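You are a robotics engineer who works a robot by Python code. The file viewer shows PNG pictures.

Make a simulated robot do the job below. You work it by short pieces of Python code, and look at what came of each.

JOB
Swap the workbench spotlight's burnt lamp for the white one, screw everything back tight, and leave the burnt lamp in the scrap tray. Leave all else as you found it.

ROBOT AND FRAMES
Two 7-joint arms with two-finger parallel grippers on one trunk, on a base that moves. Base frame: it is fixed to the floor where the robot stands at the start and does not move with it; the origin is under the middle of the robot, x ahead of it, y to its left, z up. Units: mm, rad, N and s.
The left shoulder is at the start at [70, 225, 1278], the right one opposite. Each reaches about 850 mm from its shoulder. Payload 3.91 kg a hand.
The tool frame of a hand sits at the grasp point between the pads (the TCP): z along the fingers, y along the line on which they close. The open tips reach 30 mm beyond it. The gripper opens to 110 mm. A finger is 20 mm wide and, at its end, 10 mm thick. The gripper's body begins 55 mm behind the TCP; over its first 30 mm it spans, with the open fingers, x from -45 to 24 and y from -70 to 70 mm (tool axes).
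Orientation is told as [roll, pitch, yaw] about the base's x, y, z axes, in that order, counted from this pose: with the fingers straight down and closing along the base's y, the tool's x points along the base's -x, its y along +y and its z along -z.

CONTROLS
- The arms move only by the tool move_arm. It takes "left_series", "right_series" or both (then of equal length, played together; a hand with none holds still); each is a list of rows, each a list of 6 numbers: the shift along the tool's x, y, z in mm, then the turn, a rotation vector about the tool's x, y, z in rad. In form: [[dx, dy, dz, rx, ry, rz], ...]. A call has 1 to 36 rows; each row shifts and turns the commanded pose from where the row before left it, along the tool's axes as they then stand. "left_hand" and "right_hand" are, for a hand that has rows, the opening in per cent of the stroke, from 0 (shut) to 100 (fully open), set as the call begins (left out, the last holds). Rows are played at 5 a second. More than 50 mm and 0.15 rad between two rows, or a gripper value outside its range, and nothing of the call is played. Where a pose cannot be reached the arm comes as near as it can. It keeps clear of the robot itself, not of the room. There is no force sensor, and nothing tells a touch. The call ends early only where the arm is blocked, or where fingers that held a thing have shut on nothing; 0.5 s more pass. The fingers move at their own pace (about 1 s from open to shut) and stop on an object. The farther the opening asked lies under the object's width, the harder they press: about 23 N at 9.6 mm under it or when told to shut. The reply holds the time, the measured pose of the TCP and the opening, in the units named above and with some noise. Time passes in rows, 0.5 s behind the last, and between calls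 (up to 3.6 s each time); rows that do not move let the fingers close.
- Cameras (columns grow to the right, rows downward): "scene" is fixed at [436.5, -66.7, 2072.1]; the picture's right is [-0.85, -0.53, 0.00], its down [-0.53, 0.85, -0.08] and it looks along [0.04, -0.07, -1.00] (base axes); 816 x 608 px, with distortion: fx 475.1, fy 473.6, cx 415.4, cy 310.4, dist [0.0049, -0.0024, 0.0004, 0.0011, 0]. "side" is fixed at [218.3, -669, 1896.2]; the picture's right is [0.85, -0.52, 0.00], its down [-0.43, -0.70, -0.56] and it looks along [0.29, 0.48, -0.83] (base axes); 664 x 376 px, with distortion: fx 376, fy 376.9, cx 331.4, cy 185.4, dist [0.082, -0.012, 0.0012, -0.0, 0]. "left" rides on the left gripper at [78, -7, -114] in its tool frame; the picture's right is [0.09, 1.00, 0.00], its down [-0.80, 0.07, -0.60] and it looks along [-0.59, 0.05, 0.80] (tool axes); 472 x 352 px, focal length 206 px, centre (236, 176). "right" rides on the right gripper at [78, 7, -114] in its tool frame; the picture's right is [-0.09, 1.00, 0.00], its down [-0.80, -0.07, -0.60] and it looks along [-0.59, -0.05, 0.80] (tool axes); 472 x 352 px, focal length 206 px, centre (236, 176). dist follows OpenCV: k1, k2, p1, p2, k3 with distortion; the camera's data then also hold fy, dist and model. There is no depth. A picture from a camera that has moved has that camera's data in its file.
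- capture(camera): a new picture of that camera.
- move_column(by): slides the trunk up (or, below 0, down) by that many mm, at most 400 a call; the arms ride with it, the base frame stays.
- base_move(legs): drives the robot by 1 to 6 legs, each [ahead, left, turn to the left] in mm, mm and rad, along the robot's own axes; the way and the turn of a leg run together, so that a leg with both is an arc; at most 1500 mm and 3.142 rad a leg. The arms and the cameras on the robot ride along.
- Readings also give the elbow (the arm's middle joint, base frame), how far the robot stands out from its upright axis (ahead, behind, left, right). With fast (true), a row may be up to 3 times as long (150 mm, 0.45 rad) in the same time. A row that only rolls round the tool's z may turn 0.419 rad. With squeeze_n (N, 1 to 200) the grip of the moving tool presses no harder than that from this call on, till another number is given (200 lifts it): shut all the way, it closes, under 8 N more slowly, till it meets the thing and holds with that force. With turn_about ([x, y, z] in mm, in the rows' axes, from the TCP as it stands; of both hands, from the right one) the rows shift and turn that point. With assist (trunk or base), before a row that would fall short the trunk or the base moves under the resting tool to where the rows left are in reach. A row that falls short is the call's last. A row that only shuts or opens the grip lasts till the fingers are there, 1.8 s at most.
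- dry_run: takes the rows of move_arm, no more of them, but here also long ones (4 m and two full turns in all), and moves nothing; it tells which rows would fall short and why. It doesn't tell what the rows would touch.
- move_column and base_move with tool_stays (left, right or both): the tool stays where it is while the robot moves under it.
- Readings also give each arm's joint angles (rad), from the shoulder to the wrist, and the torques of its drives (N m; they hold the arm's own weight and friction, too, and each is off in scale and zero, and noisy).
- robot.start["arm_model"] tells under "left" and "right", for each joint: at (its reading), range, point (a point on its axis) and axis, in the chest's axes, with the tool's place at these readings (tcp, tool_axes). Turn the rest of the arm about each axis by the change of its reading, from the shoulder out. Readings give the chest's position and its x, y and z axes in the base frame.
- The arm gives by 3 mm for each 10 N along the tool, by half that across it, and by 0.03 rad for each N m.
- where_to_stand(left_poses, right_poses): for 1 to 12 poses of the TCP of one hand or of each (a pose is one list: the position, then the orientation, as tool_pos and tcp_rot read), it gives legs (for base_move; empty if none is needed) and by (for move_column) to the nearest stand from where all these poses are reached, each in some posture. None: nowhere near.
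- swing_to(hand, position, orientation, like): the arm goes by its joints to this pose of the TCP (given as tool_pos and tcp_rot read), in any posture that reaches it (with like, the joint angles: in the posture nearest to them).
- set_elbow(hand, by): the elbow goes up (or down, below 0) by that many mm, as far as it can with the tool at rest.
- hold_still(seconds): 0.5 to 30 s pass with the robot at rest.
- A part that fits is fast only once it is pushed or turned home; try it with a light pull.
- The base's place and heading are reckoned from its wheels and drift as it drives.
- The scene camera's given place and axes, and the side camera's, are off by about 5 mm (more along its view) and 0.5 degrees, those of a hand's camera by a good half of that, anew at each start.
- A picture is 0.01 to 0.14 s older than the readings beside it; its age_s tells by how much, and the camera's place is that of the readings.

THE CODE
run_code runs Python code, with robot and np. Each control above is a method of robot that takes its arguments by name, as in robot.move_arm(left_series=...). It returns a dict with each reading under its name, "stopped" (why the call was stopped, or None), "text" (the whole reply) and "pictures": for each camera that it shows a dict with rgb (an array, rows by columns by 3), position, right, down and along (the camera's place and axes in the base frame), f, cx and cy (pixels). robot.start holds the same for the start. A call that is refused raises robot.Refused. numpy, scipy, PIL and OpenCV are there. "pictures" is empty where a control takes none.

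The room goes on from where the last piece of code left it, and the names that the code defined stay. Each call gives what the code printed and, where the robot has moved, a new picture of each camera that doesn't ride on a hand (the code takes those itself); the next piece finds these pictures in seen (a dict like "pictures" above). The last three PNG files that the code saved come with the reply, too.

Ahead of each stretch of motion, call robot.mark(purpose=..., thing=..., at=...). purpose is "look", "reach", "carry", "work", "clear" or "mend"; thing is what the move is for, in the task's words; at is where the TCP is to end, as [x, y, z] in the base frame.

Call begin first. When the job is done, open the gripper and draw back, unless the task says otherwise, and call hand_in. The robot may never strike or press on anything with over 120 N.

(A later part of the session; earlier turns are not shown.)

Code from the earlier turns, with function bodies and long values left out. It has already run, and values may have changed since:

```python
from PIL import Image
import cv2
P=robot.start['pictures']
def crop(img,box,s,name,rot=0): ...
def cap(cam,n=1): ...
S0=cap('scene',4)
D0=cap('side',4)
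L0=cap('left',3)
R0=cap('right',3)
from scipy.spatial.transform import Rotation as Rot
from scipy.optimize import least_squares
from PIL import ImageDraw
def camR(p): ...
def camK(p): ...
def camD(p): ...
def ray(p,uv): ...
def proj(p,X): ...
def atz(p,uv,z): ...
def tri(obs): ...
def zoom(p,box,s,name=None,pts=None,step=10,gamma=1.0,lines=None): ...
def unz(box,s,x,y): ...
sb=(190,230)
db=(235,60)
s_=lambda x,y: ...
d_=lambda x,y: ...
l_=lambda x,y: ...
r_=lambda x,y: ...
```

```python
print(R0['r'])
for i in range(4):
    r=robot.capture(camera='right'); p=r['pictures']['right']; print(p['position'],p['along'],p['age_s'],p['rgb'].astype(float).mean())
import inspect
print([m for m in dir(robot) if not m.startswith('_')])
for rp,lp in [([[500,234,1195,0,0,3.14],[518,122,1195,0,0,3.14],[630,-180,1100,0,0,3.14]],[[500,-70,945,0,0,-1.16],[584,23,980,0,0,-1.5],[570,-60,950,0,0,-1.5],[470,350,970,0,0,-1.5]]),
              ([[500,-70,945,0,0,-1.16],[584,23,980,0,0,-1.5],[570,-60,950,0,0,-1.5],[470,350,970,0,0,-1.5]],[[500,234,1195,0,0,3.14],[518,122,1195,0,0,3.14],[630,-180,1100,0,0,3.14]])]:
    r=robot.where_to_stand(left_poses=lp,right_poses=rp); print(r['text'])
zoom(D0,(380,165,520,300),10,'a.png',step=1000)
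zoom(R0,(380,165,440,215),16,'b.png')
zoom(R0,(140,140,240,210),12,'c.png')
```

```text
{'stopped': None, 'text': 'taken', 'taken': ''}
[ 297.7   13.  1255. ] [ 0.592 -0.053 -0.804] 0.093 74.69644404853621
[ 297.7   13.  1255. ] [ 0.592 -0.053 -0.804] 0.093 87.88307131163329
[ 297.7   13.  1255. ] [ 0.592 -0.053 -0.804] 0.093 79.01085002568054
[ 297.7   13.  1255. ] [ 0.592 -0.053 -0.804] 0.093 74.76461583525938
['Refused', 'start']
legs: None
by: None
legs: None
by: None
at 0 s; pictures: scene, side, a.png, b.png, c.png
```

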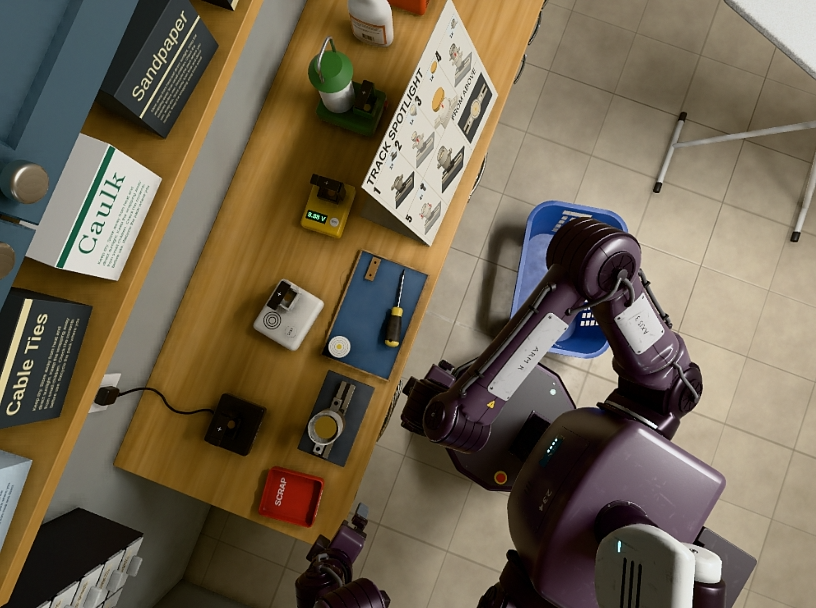

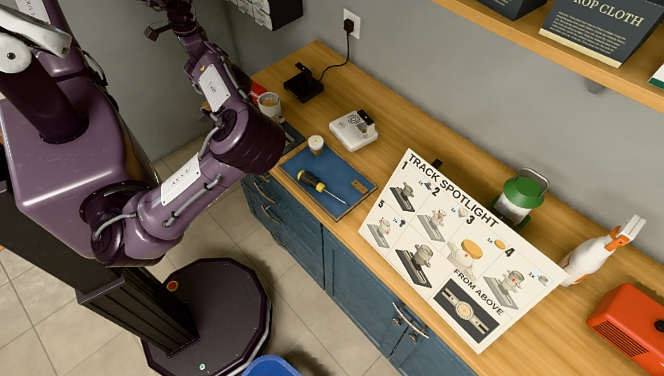

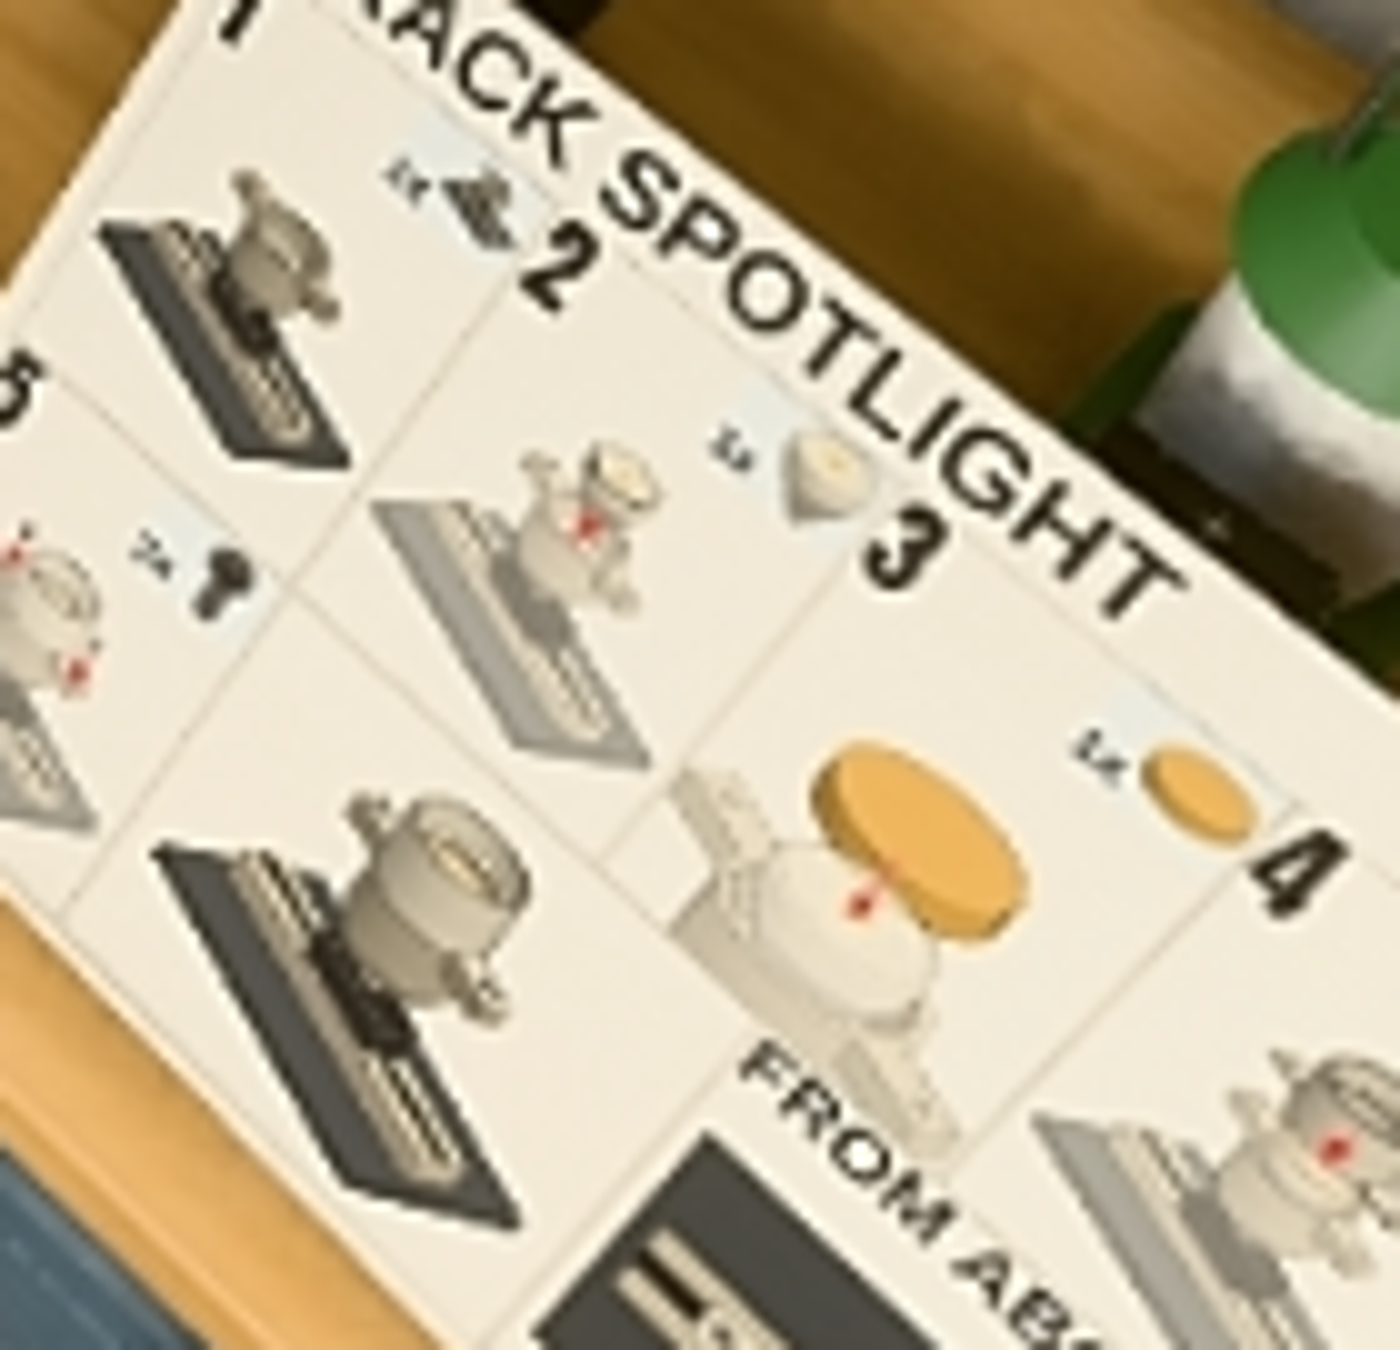

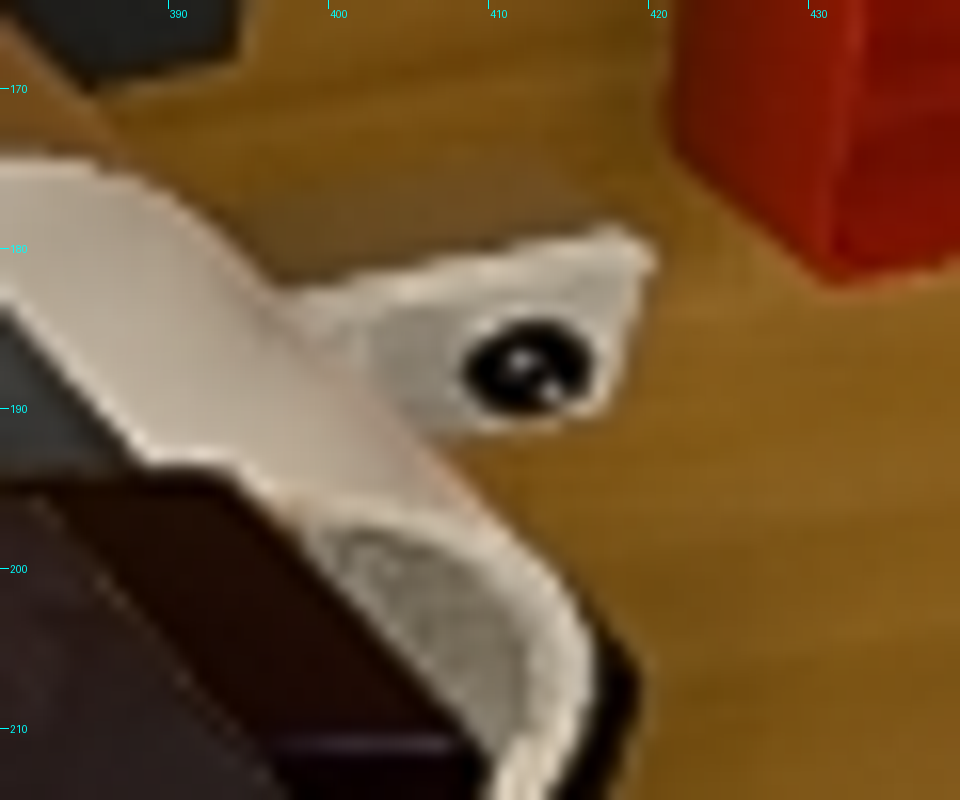

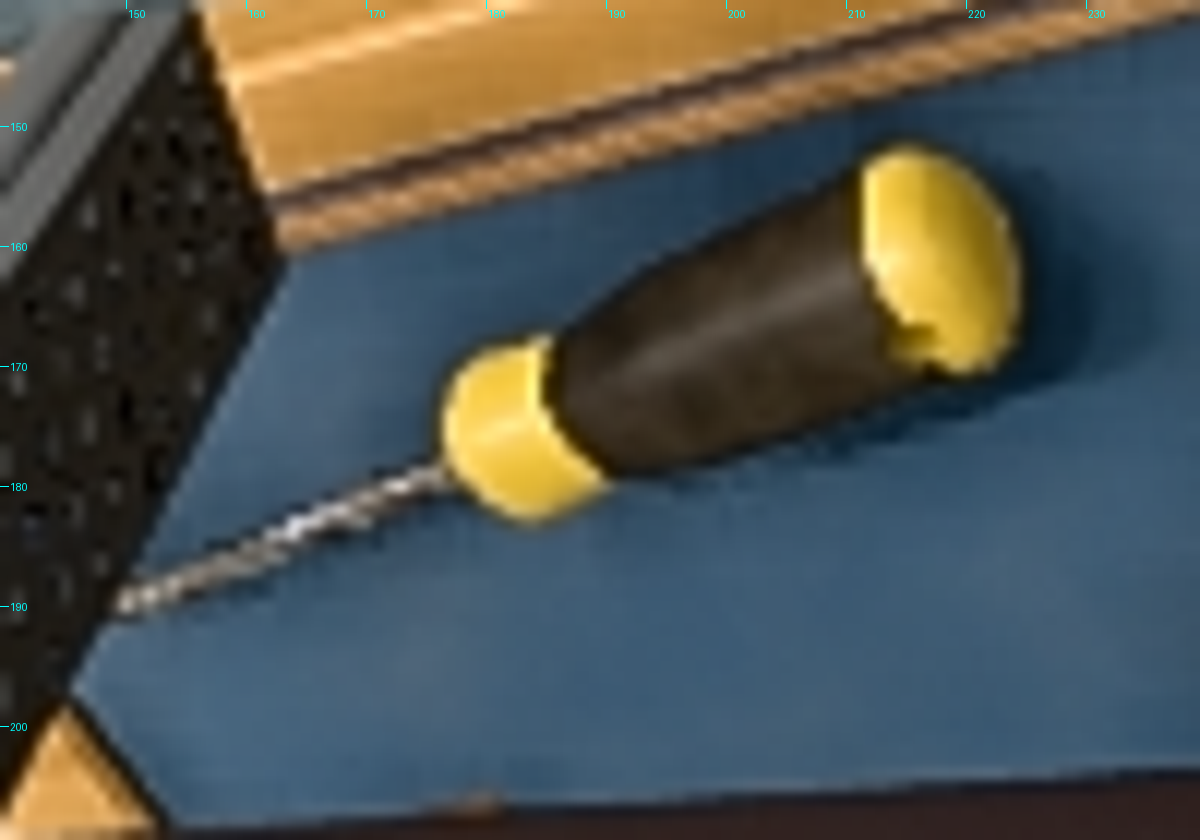

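```python
AM=robot.start['arm_model']
R0T=np.diag([-1.,1,-1])
def rpy2R(rpy): return Rot.from_euler('xyz',rpy).as_matrix()@R0T
def R2rpy(R): return Rot.from_matrix(R@R0T).as_euler('xyz')
def fk(h,q,chest=(4.2,3.2,1277.4),Rc=np.eye(3),full=False):
    m=AM[h]; R=np.eye(3); t=np.zeros(3); pts=[];axs=[]
    for i in range(7):
        a=np.array(m['axis'][i]); a=a/np.linalg.norm(a); p=np.array(m['point'][i])
        pts.append(Rc@(R@p+t)+chest); axs.append(Rc@R@a)
        Ri=Rot.from_rotvec(a*(q[i]-m['at'][i])).as_matrix()
        t=t+R@(p-Ri@p); R=R@Ri
    T=np.array(m['tool_axes']).T; U,s,Vt=np.linalg.svd(T); T=U@Vt
    pos=Rc@(R@np.array(m['tcp'])+t)+chest
    if full: return pos,Rc@R@T,np.array(pts),np.array(axs)
    return pos,Rc@R@T
def ik(h,pos,R,q0,chest=(4.2,3.2,1277.4),Rc=np.eye(3),w=0.3):
    rg=np.array(AM[h]['range']); q0=np.clip(q0,rg[:,0]+1e-3,rg[:,1]-1e-3)
    def f(q):
        p,Rq=fk(h,q,chest,Rc); return np.r_[p-pos,200*Rot.from_matrix(Rq@R.T).as_rotvec(),w*(q-q0)]
    s=least_squares(f,q0,bounds=(rg[:,0],rg[:,1]),max_nfev=60); return s.x,np.linalg.norm(s.fun[:6])
st=robot.start
for h in ('left','right'):
    print(h,fk(h,st[h+'_joint angles'])[0])
for h in ('left','right'):
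  for p in [[500,234,1195,0,0,3.14],[518,122,1195,0,0,3.14],[630,-180,1100,0,0,3.14],[500,-70,945,0,0,-1.16],[584,23,980,0,0,-1.5],[570,-60,950,0,0,-1.5],[470,350,970,0,0,-1.5],[508,178,1060,0,0,-1.4]]:
    r=robot.where_to_stand(**{h+'_poses':[p]})
    q,e=ik(h,np.array(p[:3]),rpy2R(p[3:]),np.r_[st[h+'_joint angles'][:6],0])
    print(h,p,r['text'].replace('\n',' '),q,round(e,1))
```

```text
left [ 360.937  307.739 1187.028]
right [ 372.352    4.676 1143.564]
left [500, 234, 1195, 0, 0, 3.14] legs: [] by: 0.0 [-0.661  2.566  0.811  1.651 -1.354  0.712 -0.711] 0.0
left [518, 122, 1195, 0, 0, 3.14] legs: [] by: 0.0 [-0.971  2.566  1.296  1.64  -1.466  0.488 -0.518] 31.1
left [630, -180, 1100, 0, 0, 3.14] legs: [[0.0, 0.0, -1.047]] by: 0.0 [-1.152  2.566  1.199  1.797 -0.623  0.184 -0.194] 233.3
left [500, -70, 945, 0, 0, -1.16] legs: [[0.0, 0.0, -0.262]] by: 0.0 [-1.152  2.566  0.925  1.991 -0.596  0.092  1.813] 156.9
left [584, 23, 980, 0, 0, -1.5] legs: [[0.0, 0.0, -0.262]] by: 0.0 [-1.152  2.566  0.933  1.766 -0.719  0.195  1.302] 117.5
left [570, -60, 950, 0, 0, -1.5] legs: [[0.0, 0.0, -0.262]] by: 0.0 [-1.152  2.566  0.911  1.872 -0.57   0.125  1.391] 170.8
left [470, 350, 970, 0, 0, -1.5] legs: [] by: 0.0 [-0.927  2.283  0.482  1.767 -0.941  0.295  0.847] 0.0
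left [508, 178, 1060, 0, 0, -1.4] legs: [] by: 0.0 [-1.085  2.566  1.029  1.679 -1.267  0.375  1.22 ] 0.0
right [500, 234, 1195, 0, 0, 3.14] legs: [[75.0, 75.0, 0.0]] by: 100.0 [ 2.344 -0.401 -2.173  1.044 -0.73   1.005  0.231] 48.9
right [518, 122, 1195, 0, 0, 3.14] legs: [[0.0, 0.0, 0.262]] by: 0.0 [ 2.403 -0.401 -2.4    1.056 -0.739  1.205  0.094] 0.0
right [630, -180, 1100, 0, 0, 3.14] legs: [[0.0, 0.0, 0.262]] by: 0.0 [ 2.043  0.176 -2.396  0.989 -1.208  0.783 -0.81 ] 0.0
right [500, -70, 945, 0, 0, -1.16] legs: [] by: 0.0 [ 2.068  0.04  -2.566  1.621 -0.585  0.457 -1.997] 0.0
right [584, 23, 980, 0, 0, -1.5] legs: [[0.0, 0.0, 0.262]] by: 0.0 [ 1.93  -0.253 -2.566  1.045 -0.673  0.796 -1.712] 0.0
right [570, -60, 950, 0, 0, -1.5] legs: [] by: -100.0 [ 1.948 -0.035 -2.566  1.279 -0.656  0.621 -1.795] 0.0
right [470, 350, 970, 0, 0, -1.5] legs: [[75.0, 225.0, 0.0]] by: 0.0 [ 1.357 -0.401 -1.516  0.885 -1.134 -0.231 -2.032] 106.3
right [508, 178, 1060, 0, 0, -1.4] legs: [[75.0, 75.0, 0.0]] by: 0.0 [ 1.809 -0.401 -1.841  0.796 -1.391  0.403 -2.094] 17.7
at 0 s; pictures: scene, side
```

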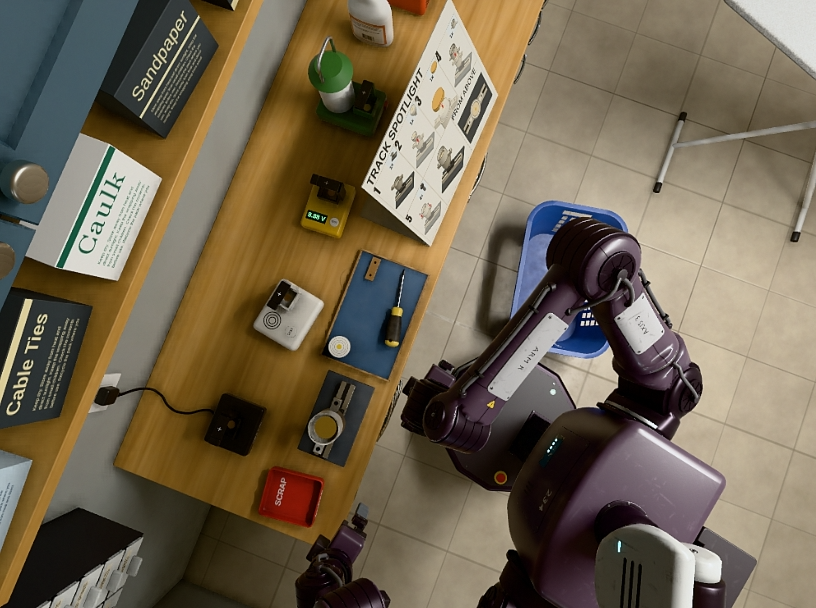

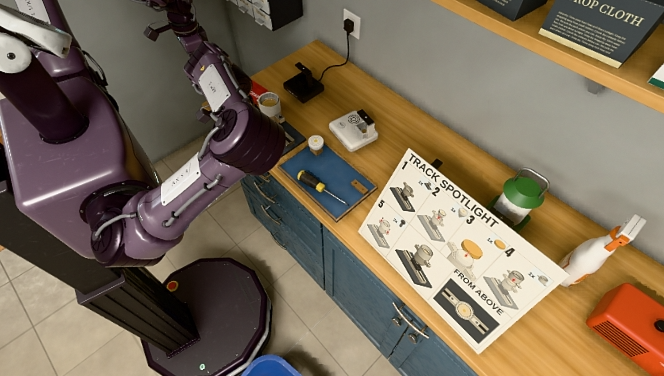

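```python
from scipy.optimize import minimize
import time
_AX={h:np.array(AM[h]['axis'])/np.linalg.norm(AM[h]['axis'],axis=1)[:,None] for h in AM}
_PT={h:np.array(AM[h]['point']) for h in AM}
def _T(h):
    T=np.array(AM[h]['tool_axes']).T; U,s,Vt=np.linalg.svd(T); return U@Vt
_TT={h:_T(h) for h in AM}
def skew(a): return np.array([[0,-a[2],a[1]],[a[2],0,-a[0]],[-a[1],a[0],0]])
_K={h:[skew(a) for a in _AX[h]] for h in AM}; _K2={h:[k@k for k in _K[h]] for h in AM}
I3=np.eye(3)
def fk(h,q,chest=(4.2,3.2,1277.4),Rc=I3,full=False):
    m=AM[h]; R=I3; t=np.zeros(3); pts=[];axs=[]
    for i in range(7):
        p=_PT[h][i]
        if full: pts.append(R@p+t); axs.append(R@_AX[h][i])
        d=q[i]-m['at'][i]; Ri=I3+np.sin(d)*_K[h][i]+(1-np.cos(d))*_K2[h][i]
        t=t+R@(p-Ri@p); R=R@Ri
    pos=Rc@(R@np.array(m['tcp'])+t)+chest
    if full: return pos,Rc@R@_TT[h],np.array(pts)@Rc.T+chest,np.array(axs)@Rc.T
    return pos,Rc@R@_TT[h]
RG=np.array(AM['left']['range'])
def margin(h,pos,zdir,q0,chest=np.zeros(3),Rc=I3):
    zdir=np.array(zdir,float); a=np.cross(zdir,[1,0.3,0.1]);a/=np.linalg.norm(a);b=np.cross(zdir,a)
    def eq(x):
        p,R=fk(h,np.r_[x[:6],0],chest,Rc); return np.r_[(p-pos)/300,R[:,2]@a,R[:,2]@b]
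    def jeq(x):
        p,R,P,A=fk(h,np.r_[x[:6],0],chest,Rc,True); J=np.zeros((5,7)); J[:3,:6]=np.cross(A[:6],p-P[:6]).T/300; dz=np.cross(A[:6],R[:,2]); J[3,:6]=dz@a;J[4,:6]=dz@b; return J
    A=np.r_[np.c_[np.eye(6),-np.ones(6)],np.c_[-np.eye(6),-np.ones(6)]]; B=np.r_[-RG[:6,0],RG[:6,1]]
    s=minimize(lambda x:-x[6],np.r_[q0[:6],0],jac=lambda x:np.r_[np.zeros(6),-1],constraints=[dict(type='eq',fun=eq,jac=jeq),dict(type='ineq',fun=lambda x:A@x+B,jac=lambda x:A)],method='SLSQP',options=dict(maxiter=40))
    ok=np.abs(eq(s.x)).max()<2e-3 and fk(h,np.r_[s.x[:6],0],chest,Rc)[1][:,2]@zdir>0.9
    return (s.x[6] if ok else -9),s.x[:6]
t0=time.time()
for h,q0,ys in (('right',[2.0,0.3,-2.0,1.5,-1,0.6],range(-400,251,100)),('left',st['left_joint angles'],range(500,-151,-100))):
  for z in (-100,-200,-300,-400,-480):
    print(h,'z',z,'y',list(ys))
    for x in (300,400,500,560):
        print('   x',x,[round(float(margin(h,np.array([x,y,z]),[0,0,-1],np.array(q0))[0]),2) for y in ys])
print(time.time()-t0)
```

```text
right z -100 y [-400, -300, -200, -100, 0, 100, 200]
   x 300 [-0.51, -0.14, 0.07, 0.17, 0.37, 0.36, 0.03]
   x 400 [-0.11, 0.06, 0.24, 0.39, 0.46, 0.29, -0.07]
   x 500 [0.02, 0.12, 0.22, 0.31, 0.37, 0.11, -0.2]
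   x 560 [0.03, 0.11, 0.19, 0.26, 0.27, -0.03, -0.33]
right z -200 y [-400, -300, -200, -100, 0, 100, 200]
   x 300 [0.2, -0.04, 0.01, 0.12, 0.33, 0.31, -0.01]
   x 400 [-0.01, 0.14, 0.28, 0.4, 0.48, 0.29, -0.06]
   x 500 [0.13, 0.21, 0.29, 0.36, 0.4, 0.17, -0.24]
   x 560 [0.16, 0.22, 0.28, 0.32, 0.34, -0.02, -0.35]
right z -300 y [-400, -300, -200, -100, 0, 100, 200]
   x 300 [0.27, 0.12, 0.09, 0.19, 0.39, 0.26, -0.03]
   x 400 [0.16, 0.25, 0.33, 0.41, 0.46, 0.27, -0.06]
   x 500 [0.27, 0.31, 0.35, 0.39, 0.41, 0.17, -0.29]
   x 560 [0.29, 0.32, 0.35, 0.37, 0.35, -0.03, -9.0]
right z -400 y [-400, -300, -200, -100, 0, 100, 200]
   x 300 [0.44, 0.31, 0.29, 0.37, 0.44, 0.24, -0.02]
   x 400 [0.39, 0.4, 0.41, 0.43, 0.44, 0.25, -0.1]
   x 500 [0.41, 0.42, 0.42, 0.43, 0.42, 0.13, -0.37]
   x 560 [0.41, 0.41, 0.42, 0.42, 0.31, -0.12, -9.0]
right z -480 y [-400, -300, -200, -100, 0, 100, 200]
   x 300 [0.62, 0.52, 0.49, 0.45, 0.44, 0.26, 0.08]
   x 400 [0.55, 0.53, 0.5, 0.48, 0.46, 0.24, -0.04]
   x 500 [0.52, 0.51, 0.49, 0.48, 0.39, -0.04, -9.0]
   x 560 [0.5, 0.49, 0.48, 0.46, 0.17, -0.7, -9.0]
left z -100 y [500, 400, 300, 200, 100, 0, -100]
   x 300 [0.2, 0.21, 0.1, 0.06, 0.08, -0.27, -0.6]
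   x 400 [0.23, 0.23, 0.22, 0.16, -0.02, -0.32, -0.65]
   x 500 [0.15, 0.15, 0.11, 0.01, -0.17, -0.46, -0.84]
   x 560 [-0.02, 0.03, -0.01, -0.12, -0.32, -0.65, -9.0]
left z -200 y [500, 400, 300, 200, 100, 0, -100]
   x 300 [0.36, 0.21, 0.05, 0.01, 0.06, -0.31, -0.64]
   x 400 [0.39, 0.37, 0.33, 0.23, 0.0, -0.31, -0.64]
   x 500 [0.3, 0.28, 0.21, 0.08, -0.13, -0.42, -0.77]
   x 560 [0.13, 0.15, 0.08, -0.05, -0.26, -0.56, -0.98]
left z -300 y [500, 400, 300, 200, 100, 0, -100]
   x 300 [0.51, 0.28, 0.13, 0.08, -0.06, -0.34, -0.66]
   x 400 [0.52, 0.49, 0.34, 0.14, -0.08, -0.33, -9.0]
   x 500 [0.23, 0.22, 0.14, -0.0, -0.18, -0.42, -0.77]
   x 560 [0.04, 0.06, 0.01, -0.11, -0.28, -0.56, -1.0]
left z -400 y [500, 400, 300, 200, 100, 0, -100]
   x 300 [0.66, 0.45, 0.22, -0.0, -0.21, -0.43, -0.67]
   x 400 [0.39, 0.2, 0.1, -0.04, -0.22, -0.42, -0.67]
   x 500 [-0.05, 0.0, -0.04, -0.15, -0.29, -0.5, -0.82]
   x 560 [-0.23, -0.13, -0.15, -0.24, -0.39, -0.63, -1.08]
left z -480 y [500, 400, 300, 200, 100, 0, -100]
   x 300 [0.65, 0.63, -0.11, -0.22, -0.36, -0.53, -0.74]
   x 400 [-0.14, 0.56, -0.14, -0.22, -0.35, -0.52, -0.75]
   x 500 [-0.35, -0.25, -0.24, -0.3, -0.42, -0.6, -0.94]
   x 560 [-0.55, -0.38, -0.33, -0.39, -0.51, -0.79, -1.06]
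0.9169952869415283
at 0 s; pictures: none, as the robot has not moved
```

```python
print('floor corner',atz(S0,(213,507),0),atz(S0,(183,580),0),atz(S0,(250,606),0))
print('L floor-wall',[atz(*l_(x,y),0) for x,y in [(1247,5),(1190,210),(1133,385),(960,402)]])
print('cabinet foot',[atz(*l_(x,y),0) for x,y in [(780,156),(430,200),(0,258)]],[atz(*r_(x,y),0) for x,y in [(990,103),(620,230),(0,425)]])
print('bench edge',[atz(S0,uv,925) for uv in [(115,465),(314,543),(380,432),(545,0),(302,0)]])
print('base outline',[atz(S0,uv,200) for uv in [(447,455),(462,480),(490,491),(540,364),(562,378),(576,405)]])
print('base outline side',[atz(D0,uv,200) for uv in [(200,259),(237,260),(262,280),(271,302),(268,330),(250,352),(142,345)]])
print('organizer',tri([(S0,(80,508)),(D0,(303,13))]),tri([(S0,(144,542)),(D0,(272,14))]),tri([(S0,(144,542)),(D0,(272,30))]))
print('card',tri([(S0,(430,245)),(D0,(358,232))]),tri([(S0,(361,187)),(D0,(408,148))]),tri([(S0,(497,95)),(D0,(478,353))]))
zoom(S0,(0,430,330,608),4,'a.png',step=20,gamma=0.6)
zoom(D0,(150,0,420,150),5,'b.png',step=20,gamma=0.7)
zoom(S0,(380,300,780,608),3,'c.png',step=20,gamma=0.6,pts=proj(S0,[[0,0,0],[0,0,200],[265,0,200],[265,0,0]]))
```

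```text
floor corner [806.979 961.086   0.   ] [ 748.106 1274.473    0.   ] [ 452.472 1213.065    0.   ]
L floor-wall [array([ 122.985, 1149.852,    0.   ]), array([ 413.5 , 1220.85,    0.  ]), array([ 759.061, 1286.449,    0.   ]), array([833.003, 917.041,  -0.   ])]
cabinet foot [array([395.271, 436.84 ,   0.   ]), array([ 523.47 , -205.005,    0.   ]), array([  702.784, -1068.578,     0.   ])] [array([380.039, 474.947,   0.   ]), array([ 517.343, -174.694,    0.   ]), array([  790.359, -1631.322,     0.   ])]
bench edge [array([891.927, 544.323, 925.   ]), array([396.167, 445.627, 925.   ]), array([401.448, 148.65 , 925.   ]), array([ 624.605, -991.67 ,  925.   ]), array([1150.62 , -665.173,  925.   ])]
base outline [array([113.32, 221.94, 200.  ]), array([ 15.116, 271.757, 200.   ]), array([-97.35 , 250.105, 200.   ]), array([ -12.037, -268.681,  200.   ]), array([-112.607, -267.195,  200.   ]), array([-211.625, -205.976,  200.   ])]
base outline side [array([ 67.303, 281.49 , 200.   ]), array([213.067, 184.052, 200.   ]), array([271.778,  32.326, 200.   ]), array([262.843, -80.15 , 200.   ]), array([ 200.368, -179.598,  200.   ]), array([ 100.646, -217.404,  200.   ]), array([-261.374,   46.104,  200.   ])]
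organizer (array([ 866.932,  607.15 , 1020.958]), [array([-0.3, -0.3]), array([-0.2,  0. ])]) (array([ 695.624,  534.614, 1108.328]), [array([-2.8, -4.2]), array([-2.7,  0.3])]) (array([719.928, 605.744, 997.882]), [array([-1.3, -1.9]), array([-1.3,  0.2])])
card (array([ 536.371, -293.145,  948.733]), [array([-0., -0.]), array([-0.,  0.])]) (array([ 681.773, -268.008, 1197.544]), [array([0.4, 0.7]), array([ 0.6, -0.2])]) (array([ 592.499, -689.695,  964.854]), [array([-0.1, -0.2]), array([-0.3,  0. ])])
at 0 s; pictures: a.png, b.png, c.png
```

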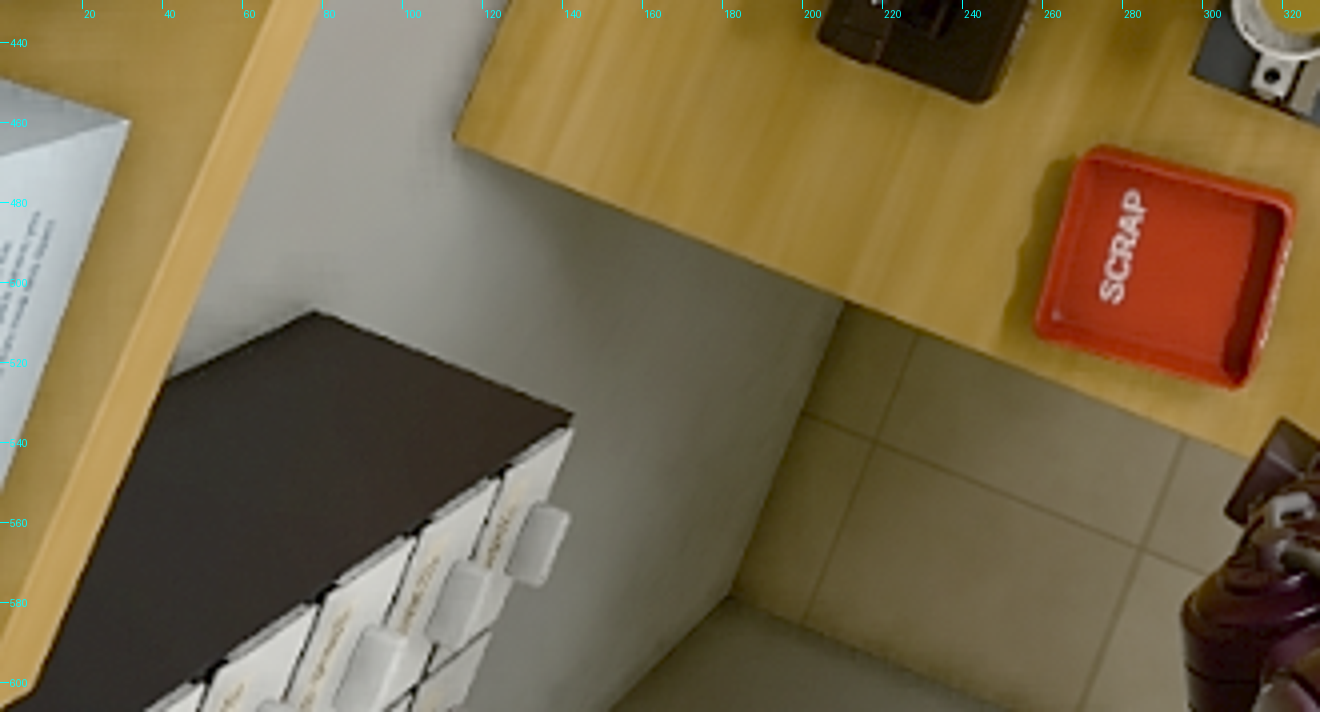

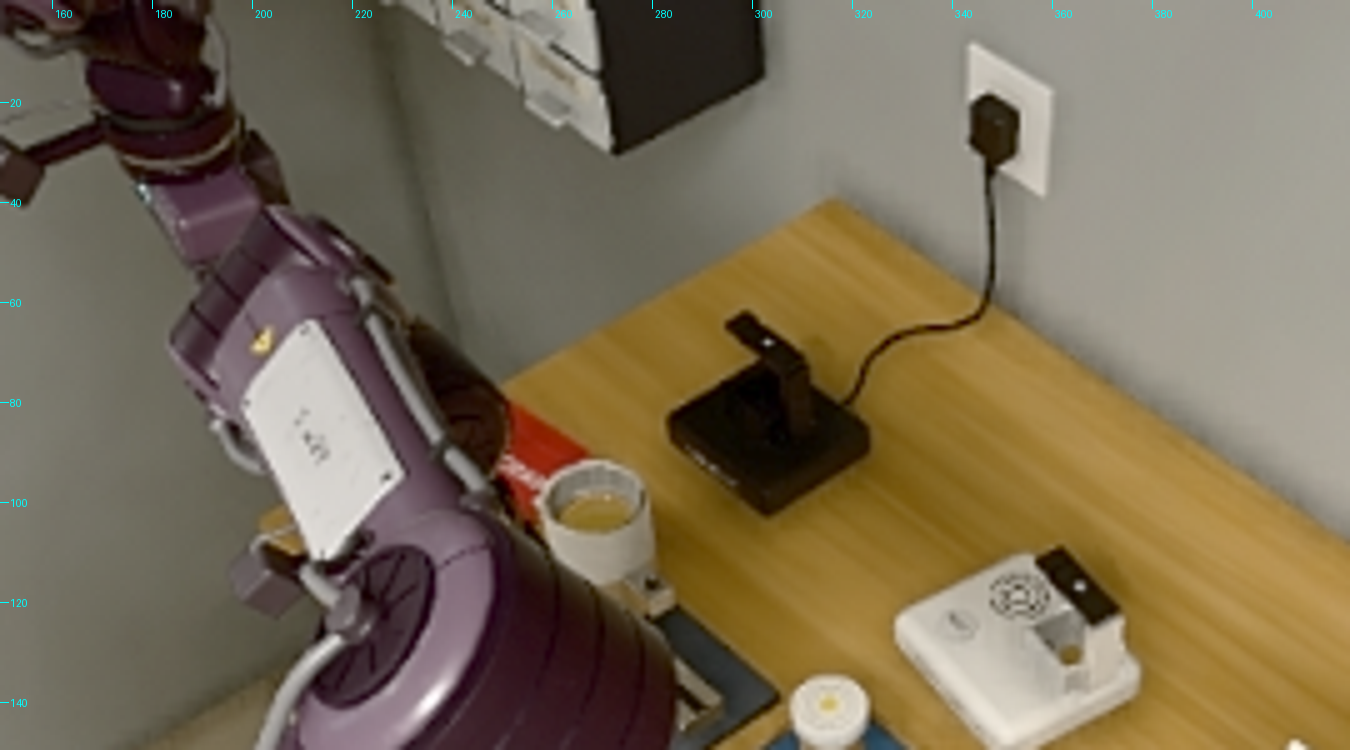

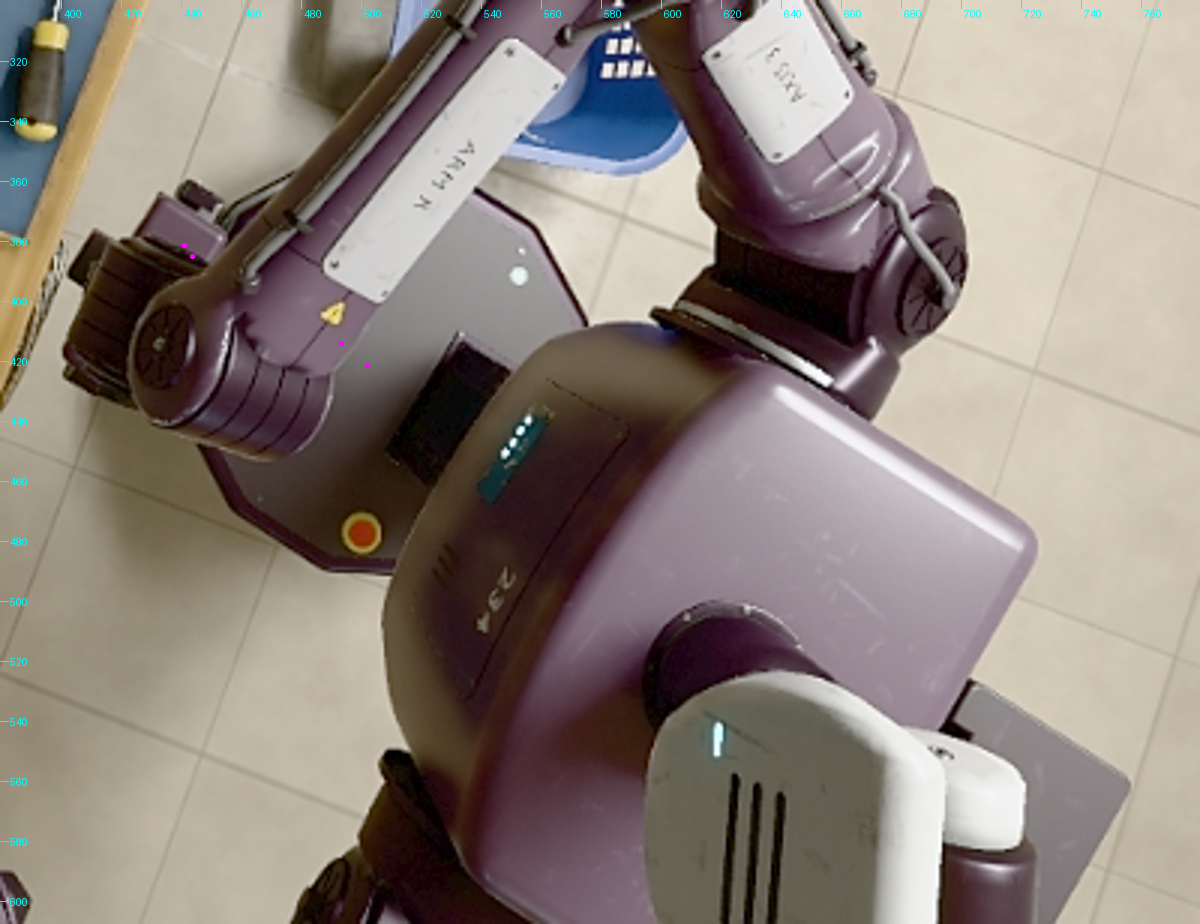

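```python
def Rz(a): return Rot.from_euler('z',a).as_matrix()
def unit(v): v=np.array(v,float); return v/np.linalg.norm(v)
# left normal branch seed: mirror of right
best=[]
rng=np.random.default_rng(0)
for k in range(12):
    q0=rng.uniform(RG[:,0],RG[:,1]); m,q=margin('left',np.array([450,0,-150]),[0,0,-1],q0); best.append((round(m,2),q.round(2).tolist()))
print(sorted(best)[::-1][:4])
qL=np.array(sorted(best)[-1][1]); qR=np.array([2.0,0.3,-2.0,1.5,-1,0.6])
for (u,v,hd,cz) in [(75,105,.2,1277),(75,105,.2,1357),(60,100,.2,1277),(75,90,.2,1277),(75,120,.2,1277),(75,60,.3,1277)]:
    c=Rz(.2)@np.array([u,v,cz]); Rc=Rz(hd)
    print((u,v,hd,cz),c.round(),'R',[round(float(margin('right',np.array(p),[0,0,-1],qR,c,Rc)[0]),2) for p in [(630,-180,970),(630,-180,1050),(500,-70,950),(500,-70,1100),(584,23,1000),(518,122,1065),(500,234,1065),(508,178,1160),(480,345,990),(480,345,1130)]],
      'L',[round(float(margin('left',np.array(p),[0,0,-1],qL,c,Rc)[0]),2) for p in [(518,122,1195),(518,122,1270),(500,234,1195)]])
```

```text
[(np.float64(-0.36), [-1.25, 2.92, 1.53, 1.57, -1.61, 0.32]), (np.float64(-2.77), [1.86, -0.02, -5.34, -1.15, 4.24, 3.66]), (np.float64(-4.01), [6.97, 5.56, -3.05, 4.8, -5.47, 2.47]), (np.float64(-5.47), [-6.62, 3.73, 6.4, 1.74, 0.75, -5.5])]
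(75, 105, 0.2, 1277) [  53.  118. 1277.] R [0.28, 0.17, 0.31, 0.16, 0.34, 0.39, 0.43, 0.41, 0.1, 0.09] L [-0.7, -0.8, -0.33]
(75, 105, 0.2, 1357) [  53.  118. 1357.] R [0.39, 0.28, 0.41, 0.23, 0.39, 0.4, 0.42, 0.42, 0.08, 0.11] L [-0.66, -0.69, -0.29]
(60, 100, 0.2, 1277) [  39.  110. 1277.] R [0.29, 0.18, 0.32, 0.18, 0.34, 0.39, 0.4, 0.4, 0.05, 0.03] L [-0.71, -0.83, -0.34]
(75, 90, 0.2, 1277) [  56.  103. 1277.] R [0.28, 0.18, 0.32, 0.18, 0.35, 0.4, 0.39, 0.42, 0.04, 0.02] L [-0.64, -0.74, -0.28]
(75, 120, 0.2, 1277) [  50.  133. 1277.] R [0.27, 0.16, 0.3, 0.14, 0.33, 0.38, 0.44, 0.4, 0.16, 0.14] L [-0.76, -0.88, -0.37]
(75, 60, 0.3, 1277) [  62.   74. 1277.] R [0.25, 0.13, 0.3, 0.15, 0.33, 0.39, 0.43, 0.41, 0.08, 0.06] L [-0.69, -0.78, -0.34]
at 0 s; pictures: none, as the robot has not moved
```

```python
import itertools
res=[]
for s3,s5,s6 in itertools.product((1,-1),repeat=3):
    q0=qR*np.array([1,1,s3,1,s5,s6]); m,q=margin('left',np.array([450,0,-150]),[0,0,-1],q0); res.append((m,q)); print(round(m,2),q)
qL=max(res,key=lambda a:a[0])[1]
for (u,v,hd,cz) in [(75,105,.2,1277),(75,105,.2,1357),(75,120,.2,1277),(75,120,.2,1357)]:
    c=Rz(.2)@np.array([u,v,cz]); Rc=Rz(hd)
    print((u,v,hd,cz),'L',[(round(float(m),2),q.round(2)) for m,q in [margin('left',np.array(p),[0,0,-1],qL,c,Rc) for p in [(518,122,1195),(518,122,1270),(500,234,1195)]]])
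# hand-over search in chest frame
out=[]
for x in (330,380,430):
 for y in (-150,-75,0):
  for z in (-120,-200):
   for az in (-78,-60,-40,-20):
    for el in (0,25,50):
      a,e=np.radians([az,el]); d=np.array([np.cos(a)*np.cos(e),np.sin(a)*np.cos(e),-np.sin(e)])
      zr=np.array([-np.cos(a)*np.sin(e),-np.sin(a)*np.sin(e),-np.cos(e)])
      p=np.array([x,y,z],float)
      mr,q1=margin('right',p,zr,qR); ml,q2=margin('left',p-50*d,d,np.array([0.6,0.6,-0.9,1.9,0,0])*np.r_[1,1,np.sign(qL[2]*qR[2]),1,1,1])
      out.append((round(float(min(mr,ml)),2),x,y,z,az,el,round(float(mr),2),round(float(ml),2),q1.round(2).tolist(),q2.round(2).tolist()))
out.sort(reverse=True)
for o in out[:8]: print(o)
print()
for o in [o for o in out if o[4]==-78 and o[1]==380]: print(o)
```

```text
0.44 [ 2.326  0.121 -2.125  1.704 -1.026  0.689]
0.44 [ 2.326  0.121 -2.125  1.704 -1.026  0.689]
-9 [ 0.731 -0.437  1.062  6.467  4.003  0.18 ]
-9 [ 0.728 -0.302 -1.761  0.184  2.279  0.18 ]
-6.28 [ 5.211 -2.671  3.387 -0.881  3.141 -8.292]
-9 [  0.743 -50.537 -14.366 -12.383  -4.004 -56.369]
-0.43 [ 2.761 -0.831  2.995  1.681  1.146  0.634]
-9.55 [  2.516   5.178 -10.082   1.59  -11.021   0.372]
(75, 105, 0.2, 1277) L [(0.25, array([ 2.35, -0.15, -2.02,  1.33, -1.21,  0.89])), (0.17, array([ 2.65, -0.23, -2.26,  1.31, -0.83,  1.25])), (0.39, array([ 2.48,  0.15, -2.17,  1.65, -1.07,  0.86]))]
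(75, 105, 0.2, 1357) L [(0.28, array([ 2.16, -0.12, -1.99,  1.39, -1.18,  0.66])), (0.26, array([ 2.34, -0.15, -2.02,  1.33, -1.21,  0.87])), (0.42, array([ 2.29,  0.18, -2.15,  1.71, -1.05,  0.64]))]
(75, 120, 0.2, 1277) L [(0.2, array([ 2.33, -0.2 , -2.  ,  1.25, -1.26,  0.88])), (0.13, array([ 2.67, -0.27, -2.31,  1.29, -0.66,  1.28])), (0.4, array([ 2.47,  0.11, -2.16,  1.62, -1.06,  0.87]))]
(75, 120, 0.2, 1357) L [(0.24, array([ 2.13, -0.16, -1.96,  1.33, -1.23,  0.66])), (0.21, array([ 2.32, -0.19, -1.99,  1.26, -1.26,  0.87])), (0.43, array([ 2.28,  0.14, -2.14,  1.68, -1.04,  0.66]))]
(0.46, 430, 0, -200, -78, 0, 0.46, 0.49, [2.22, 0.13, -2.11, 1.78, -1.01, 0.54], [0.01, 0.6, -0.14, 2.02, -0.97, 0.36])
(0.46, 430, -150, -120, -60, 50, 0.46, 0.51, [2.13, 0.91, -2.11, 1.74, -1.01, 1.14], [2.03, 0.36, -1.6, 2.0, -0.95, 0.0])
(0.46, 430, -150, -200, -78, 25, 0.46, 0.48, [2.11, 0.93, -2.11, 1.98, -1.01, 0.54], [0.65, 0.46, -0.75, 2.03, -0.98, -0.28])
(0.41, 430, -75, -200, -78, 0, 0.41, 0.51, [2.24, 0.35, -2.16, 1.92, -1.06, 0.48], [0.08, 0.42, -0.28, 2.0, -0.96, 0.16])
(0.41, 430, -150, -120, -78, 25, 0.41, 0.44, [2.35, 0.89, -2.15, 1.97, -1.05, 0.74], [0.94, 0.5, -0.8, 2.08, -1.03, -0.2])
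(0.41, 380, -150, -120, -78, 50, 0.41, 0.46, [1.76, 1.3, -1.56, 2.1, -1.05, 0.81], [1.85, 0.44, -1.43, 2.05, -1.0, 0.11])
(0.39, 430, -75, -200, -78, 25, 0.54, 0.39, [2.04, 0.74, -2.02, 1.96, -0.92, 0.49], [0.52, 0.62, -0.54, 2.12, -1.07, -0.12])
(0.39, 380, -150, -120, -60, 50, 0.47, 0.39, [2.18, 1.06, -2.1, 1.95, -1.0, 1.07], [1.97, 0.35, -1.47, 2.13, -1.08, -0.07])

(0.41, 380, -150, -120, -78, 50, 0.41, 0.46, [1.76, 1.3, -1.56, 2.1, -1.05, 0.81], [1.85, 0.44, -1.43, 2.05, -1.0, 0.11])
(0.37, 380, -75, -200, -78, 0, 0.41, 0.37, [2.27, 0.41, -2.1, 2.11, -1.06, 0.44], [-0.12, 0.29, -0.15, 2.15, -1.1, 0.07])
(0.33, 380, -150, -200, -78, 25, 0.35, 0.33, [2.01, 1.07, -1.93, 2.17, -1.12, 0.46], [0.44, 0.35, -0.6, 2.18, -1.13, -0.43])
(0.32, 380, -150, -200, -78, 0, 0.32, 0.44, [2.31, 0.66, -2.17, 2.2, -1.15, 0.4], [-0.07, 0.14, -0.33, 2.07, -1.02, -0.11])
(0.31, 380, -150, -120, -78, 0, 0.34, 0.31, [2.6, 0.61, -2.23, 2.17, -1.13, 0.67], [0.05, 0.04, -0.27, 2.2, -1.16, -0.26])
(0.28, 380, -150, -120, -78, 25, 0.36, 0.28, [2.37, 1.02, -2.08, 2.16, -1.11, 0.7], [0.79, 0.41, -0.67, 2.23, -1.18, -0.33])
(0.23, 380, -75, -120, -78, 0, 0.43, 0.23, [2.53, 0.4, -2.12, 2.08, -1.04, 0.7], [0.02, 0.2, -0.06, 2.29, -1.24, -0.03])
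(0.23, 380, -75, -200, -78, 25, 0.37, 0.23, [1.86, 0.86, -1.76, 2.14, -1.09, 0.37], [0.31, 0.51, -0.36, 2.28, -1.23, -0.24])
(0.19, 380, 0, -200, -78, 25, 0.46, 0.19, [1.86, 0.61, -1.76, 2.06, -1.01, 0.33], [0.16, 0.67, -0.1, 2.32, -1.28, 0.0])
(0.17, 380, -75, -120, -78, 25, 0.38, 0.17, [2.15, 0.84, -1.82, 2.13, -1.08, 0.61], [0.63, 0.56, -0.4, 2.34, -1.29, -0.14])
(0.14, 380, 0, -120, -78, 0, 0.49, 0.14, [2.48, 0.19, -2.04, 1.94, -0.98, 0.74], [0.29, 1.33, -0.67, 2.37, -0.11, 0.43])
(0.13, 380, 0, -120, -78, 25, 0.47, 0.13, [2.1, 0.61, -1.77, 2.05, -1.0, 0.55], [0.45, 0.72, -0.1, 2.38, -1.34, 0.1])
(-0.89, 380, 0, -120, -78, 50, 0.43, -0.89, [1.43, 0.86, -1.21, 2.09, -1.04, 0.46], [3.54, 3.46, -3.46, 2.33, 0.54, -2.47])
(-5.5, 380, -150, -200, -78, 50, 0.44, -5.5, [1.41, 1.29, -1.44, 2.07, -1.02, 0.66], [-1.23, 2.85, -8.07, 4.43, 6.97, -6.38])
(-9.0, 380, 0, -200, -78, 0, 0.5, -9.0, [2.27, 0.16, -2.07, 1.96, -0.97, 0.51], [-0.19, 0.77, -0.14, 2.2, -0.77, 0.41])
(-9.0, 380, -75, -120, -78, 50, 0.39, -9.0, [1.44, 1.09, -1.2, 2.12, -1.08, 0.62], [0.88, 5.59, -1.59, 0.16, 8.79, -6.21])
(-9.0, 380, -75, -200, -78, 50, 0.42, -9.0, [1.2, 1.08, -1.2, 2.09, -1.04, 0.48], [3.81, 3.36, -4.31, 0.94, 5.65, -3.64])
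(-188.35, 380, 0, -200, -78, 50, 0.46, -188.35, [1.22, 0.86, -1.23, 2.06, -1.01, 0.33], [40.28, 94.94, 47.7, 190.86, 81.49, 56.79])
at 0 s; pictures: none, as the robot has not moved
```

```python
def test(u,v,hd,dz):
    c=Rz(.2)@np.array([u,v,dz]); o=[]
    for h,ps in (('right',[(630,-180,970),(630,-180,1040),(500,-70,950),(500,-70,1080),(584,23,990),(584,23,1130),(570,-60,955),(500,234,1065),(508,178,1160),(480,345,990),(480,345,1130)]),('left',[(518,122,1195),(518,122,1260),(500,234,1195)])):
        for p in ps:
            pp=Rz(-hd)@(np.array(p)-c); r=robot.where_to_stand(**{h+'_poses':[[*map(float,pp),0,0,3.0]]}); o.append('ok' if (r['legs']==[] and r['by']==0) else (p,r['legs'],r['by']))
    print((u,v,hd,dz),o)
test(75,112,.2,0); test(75,112,.2,50)
```

```text
(75, 112, 0.2, 0) ['ok', 'ok', 'ok', 'ok', 'ok', 'ok', 'ok', 'ok', 'ok', ((480, 345, 990), [], -100.0), 'ok', ((518, 122, 1195), [[0.0, 0.0, -0.262]], 0.0), ((518, 122, 1260), [[0.0, 0.0, -0.262]], 0.0), 'ok']
(75, 112, 0.2, 50) ['ok', 'ok', 'ok', 'ok', 'ok', 'ok', 'ok', 'ok', 'ok', ((480, 345, 990), [[0.0, 75.0, 0.0]], 0.0), 'ok', ((518, 122, 1195), [[0.0, 0.0, -0.262]], 0.0), ((518, 122, 1260), [[0.0, 0.0, -0.262]], 0.0), ((500, 234, 1195), [[-75.0, 0.0, 0.0]], 0.0)]
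at 0 s; pictures: scene, side
```

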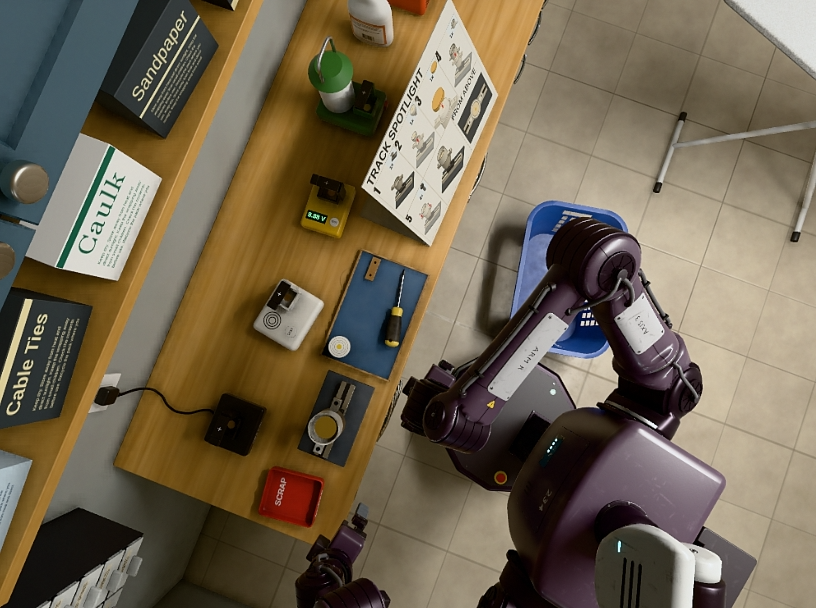

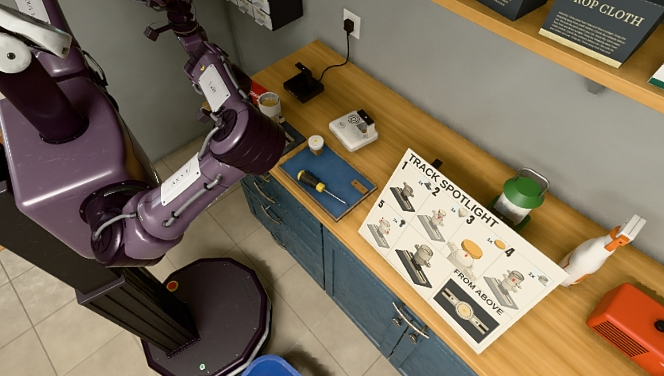

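```python
for p in [(457,96,1195),(457,96,1260),(457,80,1195),(457,80,1260),(457,60,1195),(457,96,1140),(457,80,1140),(457,130,990),(457,150,990),(430,150,990)]:
    o=[]
    for yaw in (3.0,-1.5,1.5):
        r=robot.where_to_stand(right_poses=[[*p,0,0,yaw]]); o.append((r['legs'],r['by']))
    print(p,o)
def rows_between(p0,R0_,p1,R1_):
    return [*(R0_.T@(np.array(p1)-p0)).tolist(),*Rot.from_matrix(R0_.T@R1_).as_rotvec().tolist()]
p0=np.array(st['right_tool_pos']);Ra=rpy2R(st['right_tcp_rot'])
for p in [(457,96,1195),(457,96,1260),(457,110,1195),(457,130,1195),(457,135,990),(440,160,990)]:
    r=robot.dry_run(right_series=[rows_between(p0,Ra,p,rpy2R([0,0,-2.8]))]); print(p,r['text'])
```

```text
(457, 96, 1195) [([], 0.0), ([], 0.0), ([], 0.0)]
(457, 96, 1260) [([], 100.0), ([], 0.0), ([], 100.0)]
(457, 80, 1195) [([], 0.0), ([], 0.0), ([], 0.0)]
(457, 80, 1260) [([], 0.0), ([], 0.0), ([], 0.0)]
(457, 60, 1195) [([], 0.0), ([], 0.0), ([], 0.0)]
(457, 96, 1140) [([], 0.0), ([], 0.0), ([], 0.0)]
(457, 80, 1140) [([], 0.0), ([], 0.0), ([], 0.0)]
(457, 130, 990) [([], 0.0), ([], 0.0), ([], -100.0)]
(457, 150, 990) [([[0.0, 75.0, 0.0]], 0.0), ([[0.0, 75.0, 0.0]], 0.0), ([[0.0, 75.0, 0.0]], 0.0)]
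(430, 150, 990) [([], 0.0), ([], 0.0), ([], -100.0)]
(457, 96, 1195) every row is in reach
(457, 96, 1260) every row is in reach
(457, 110, 1195) every row is in reach
(457, 130, 1195) every row is in reach
(457, 135, 990) every row is in reach
(440, 160, 990) every row is in reach
at 0 s; pictures: scene, side
```

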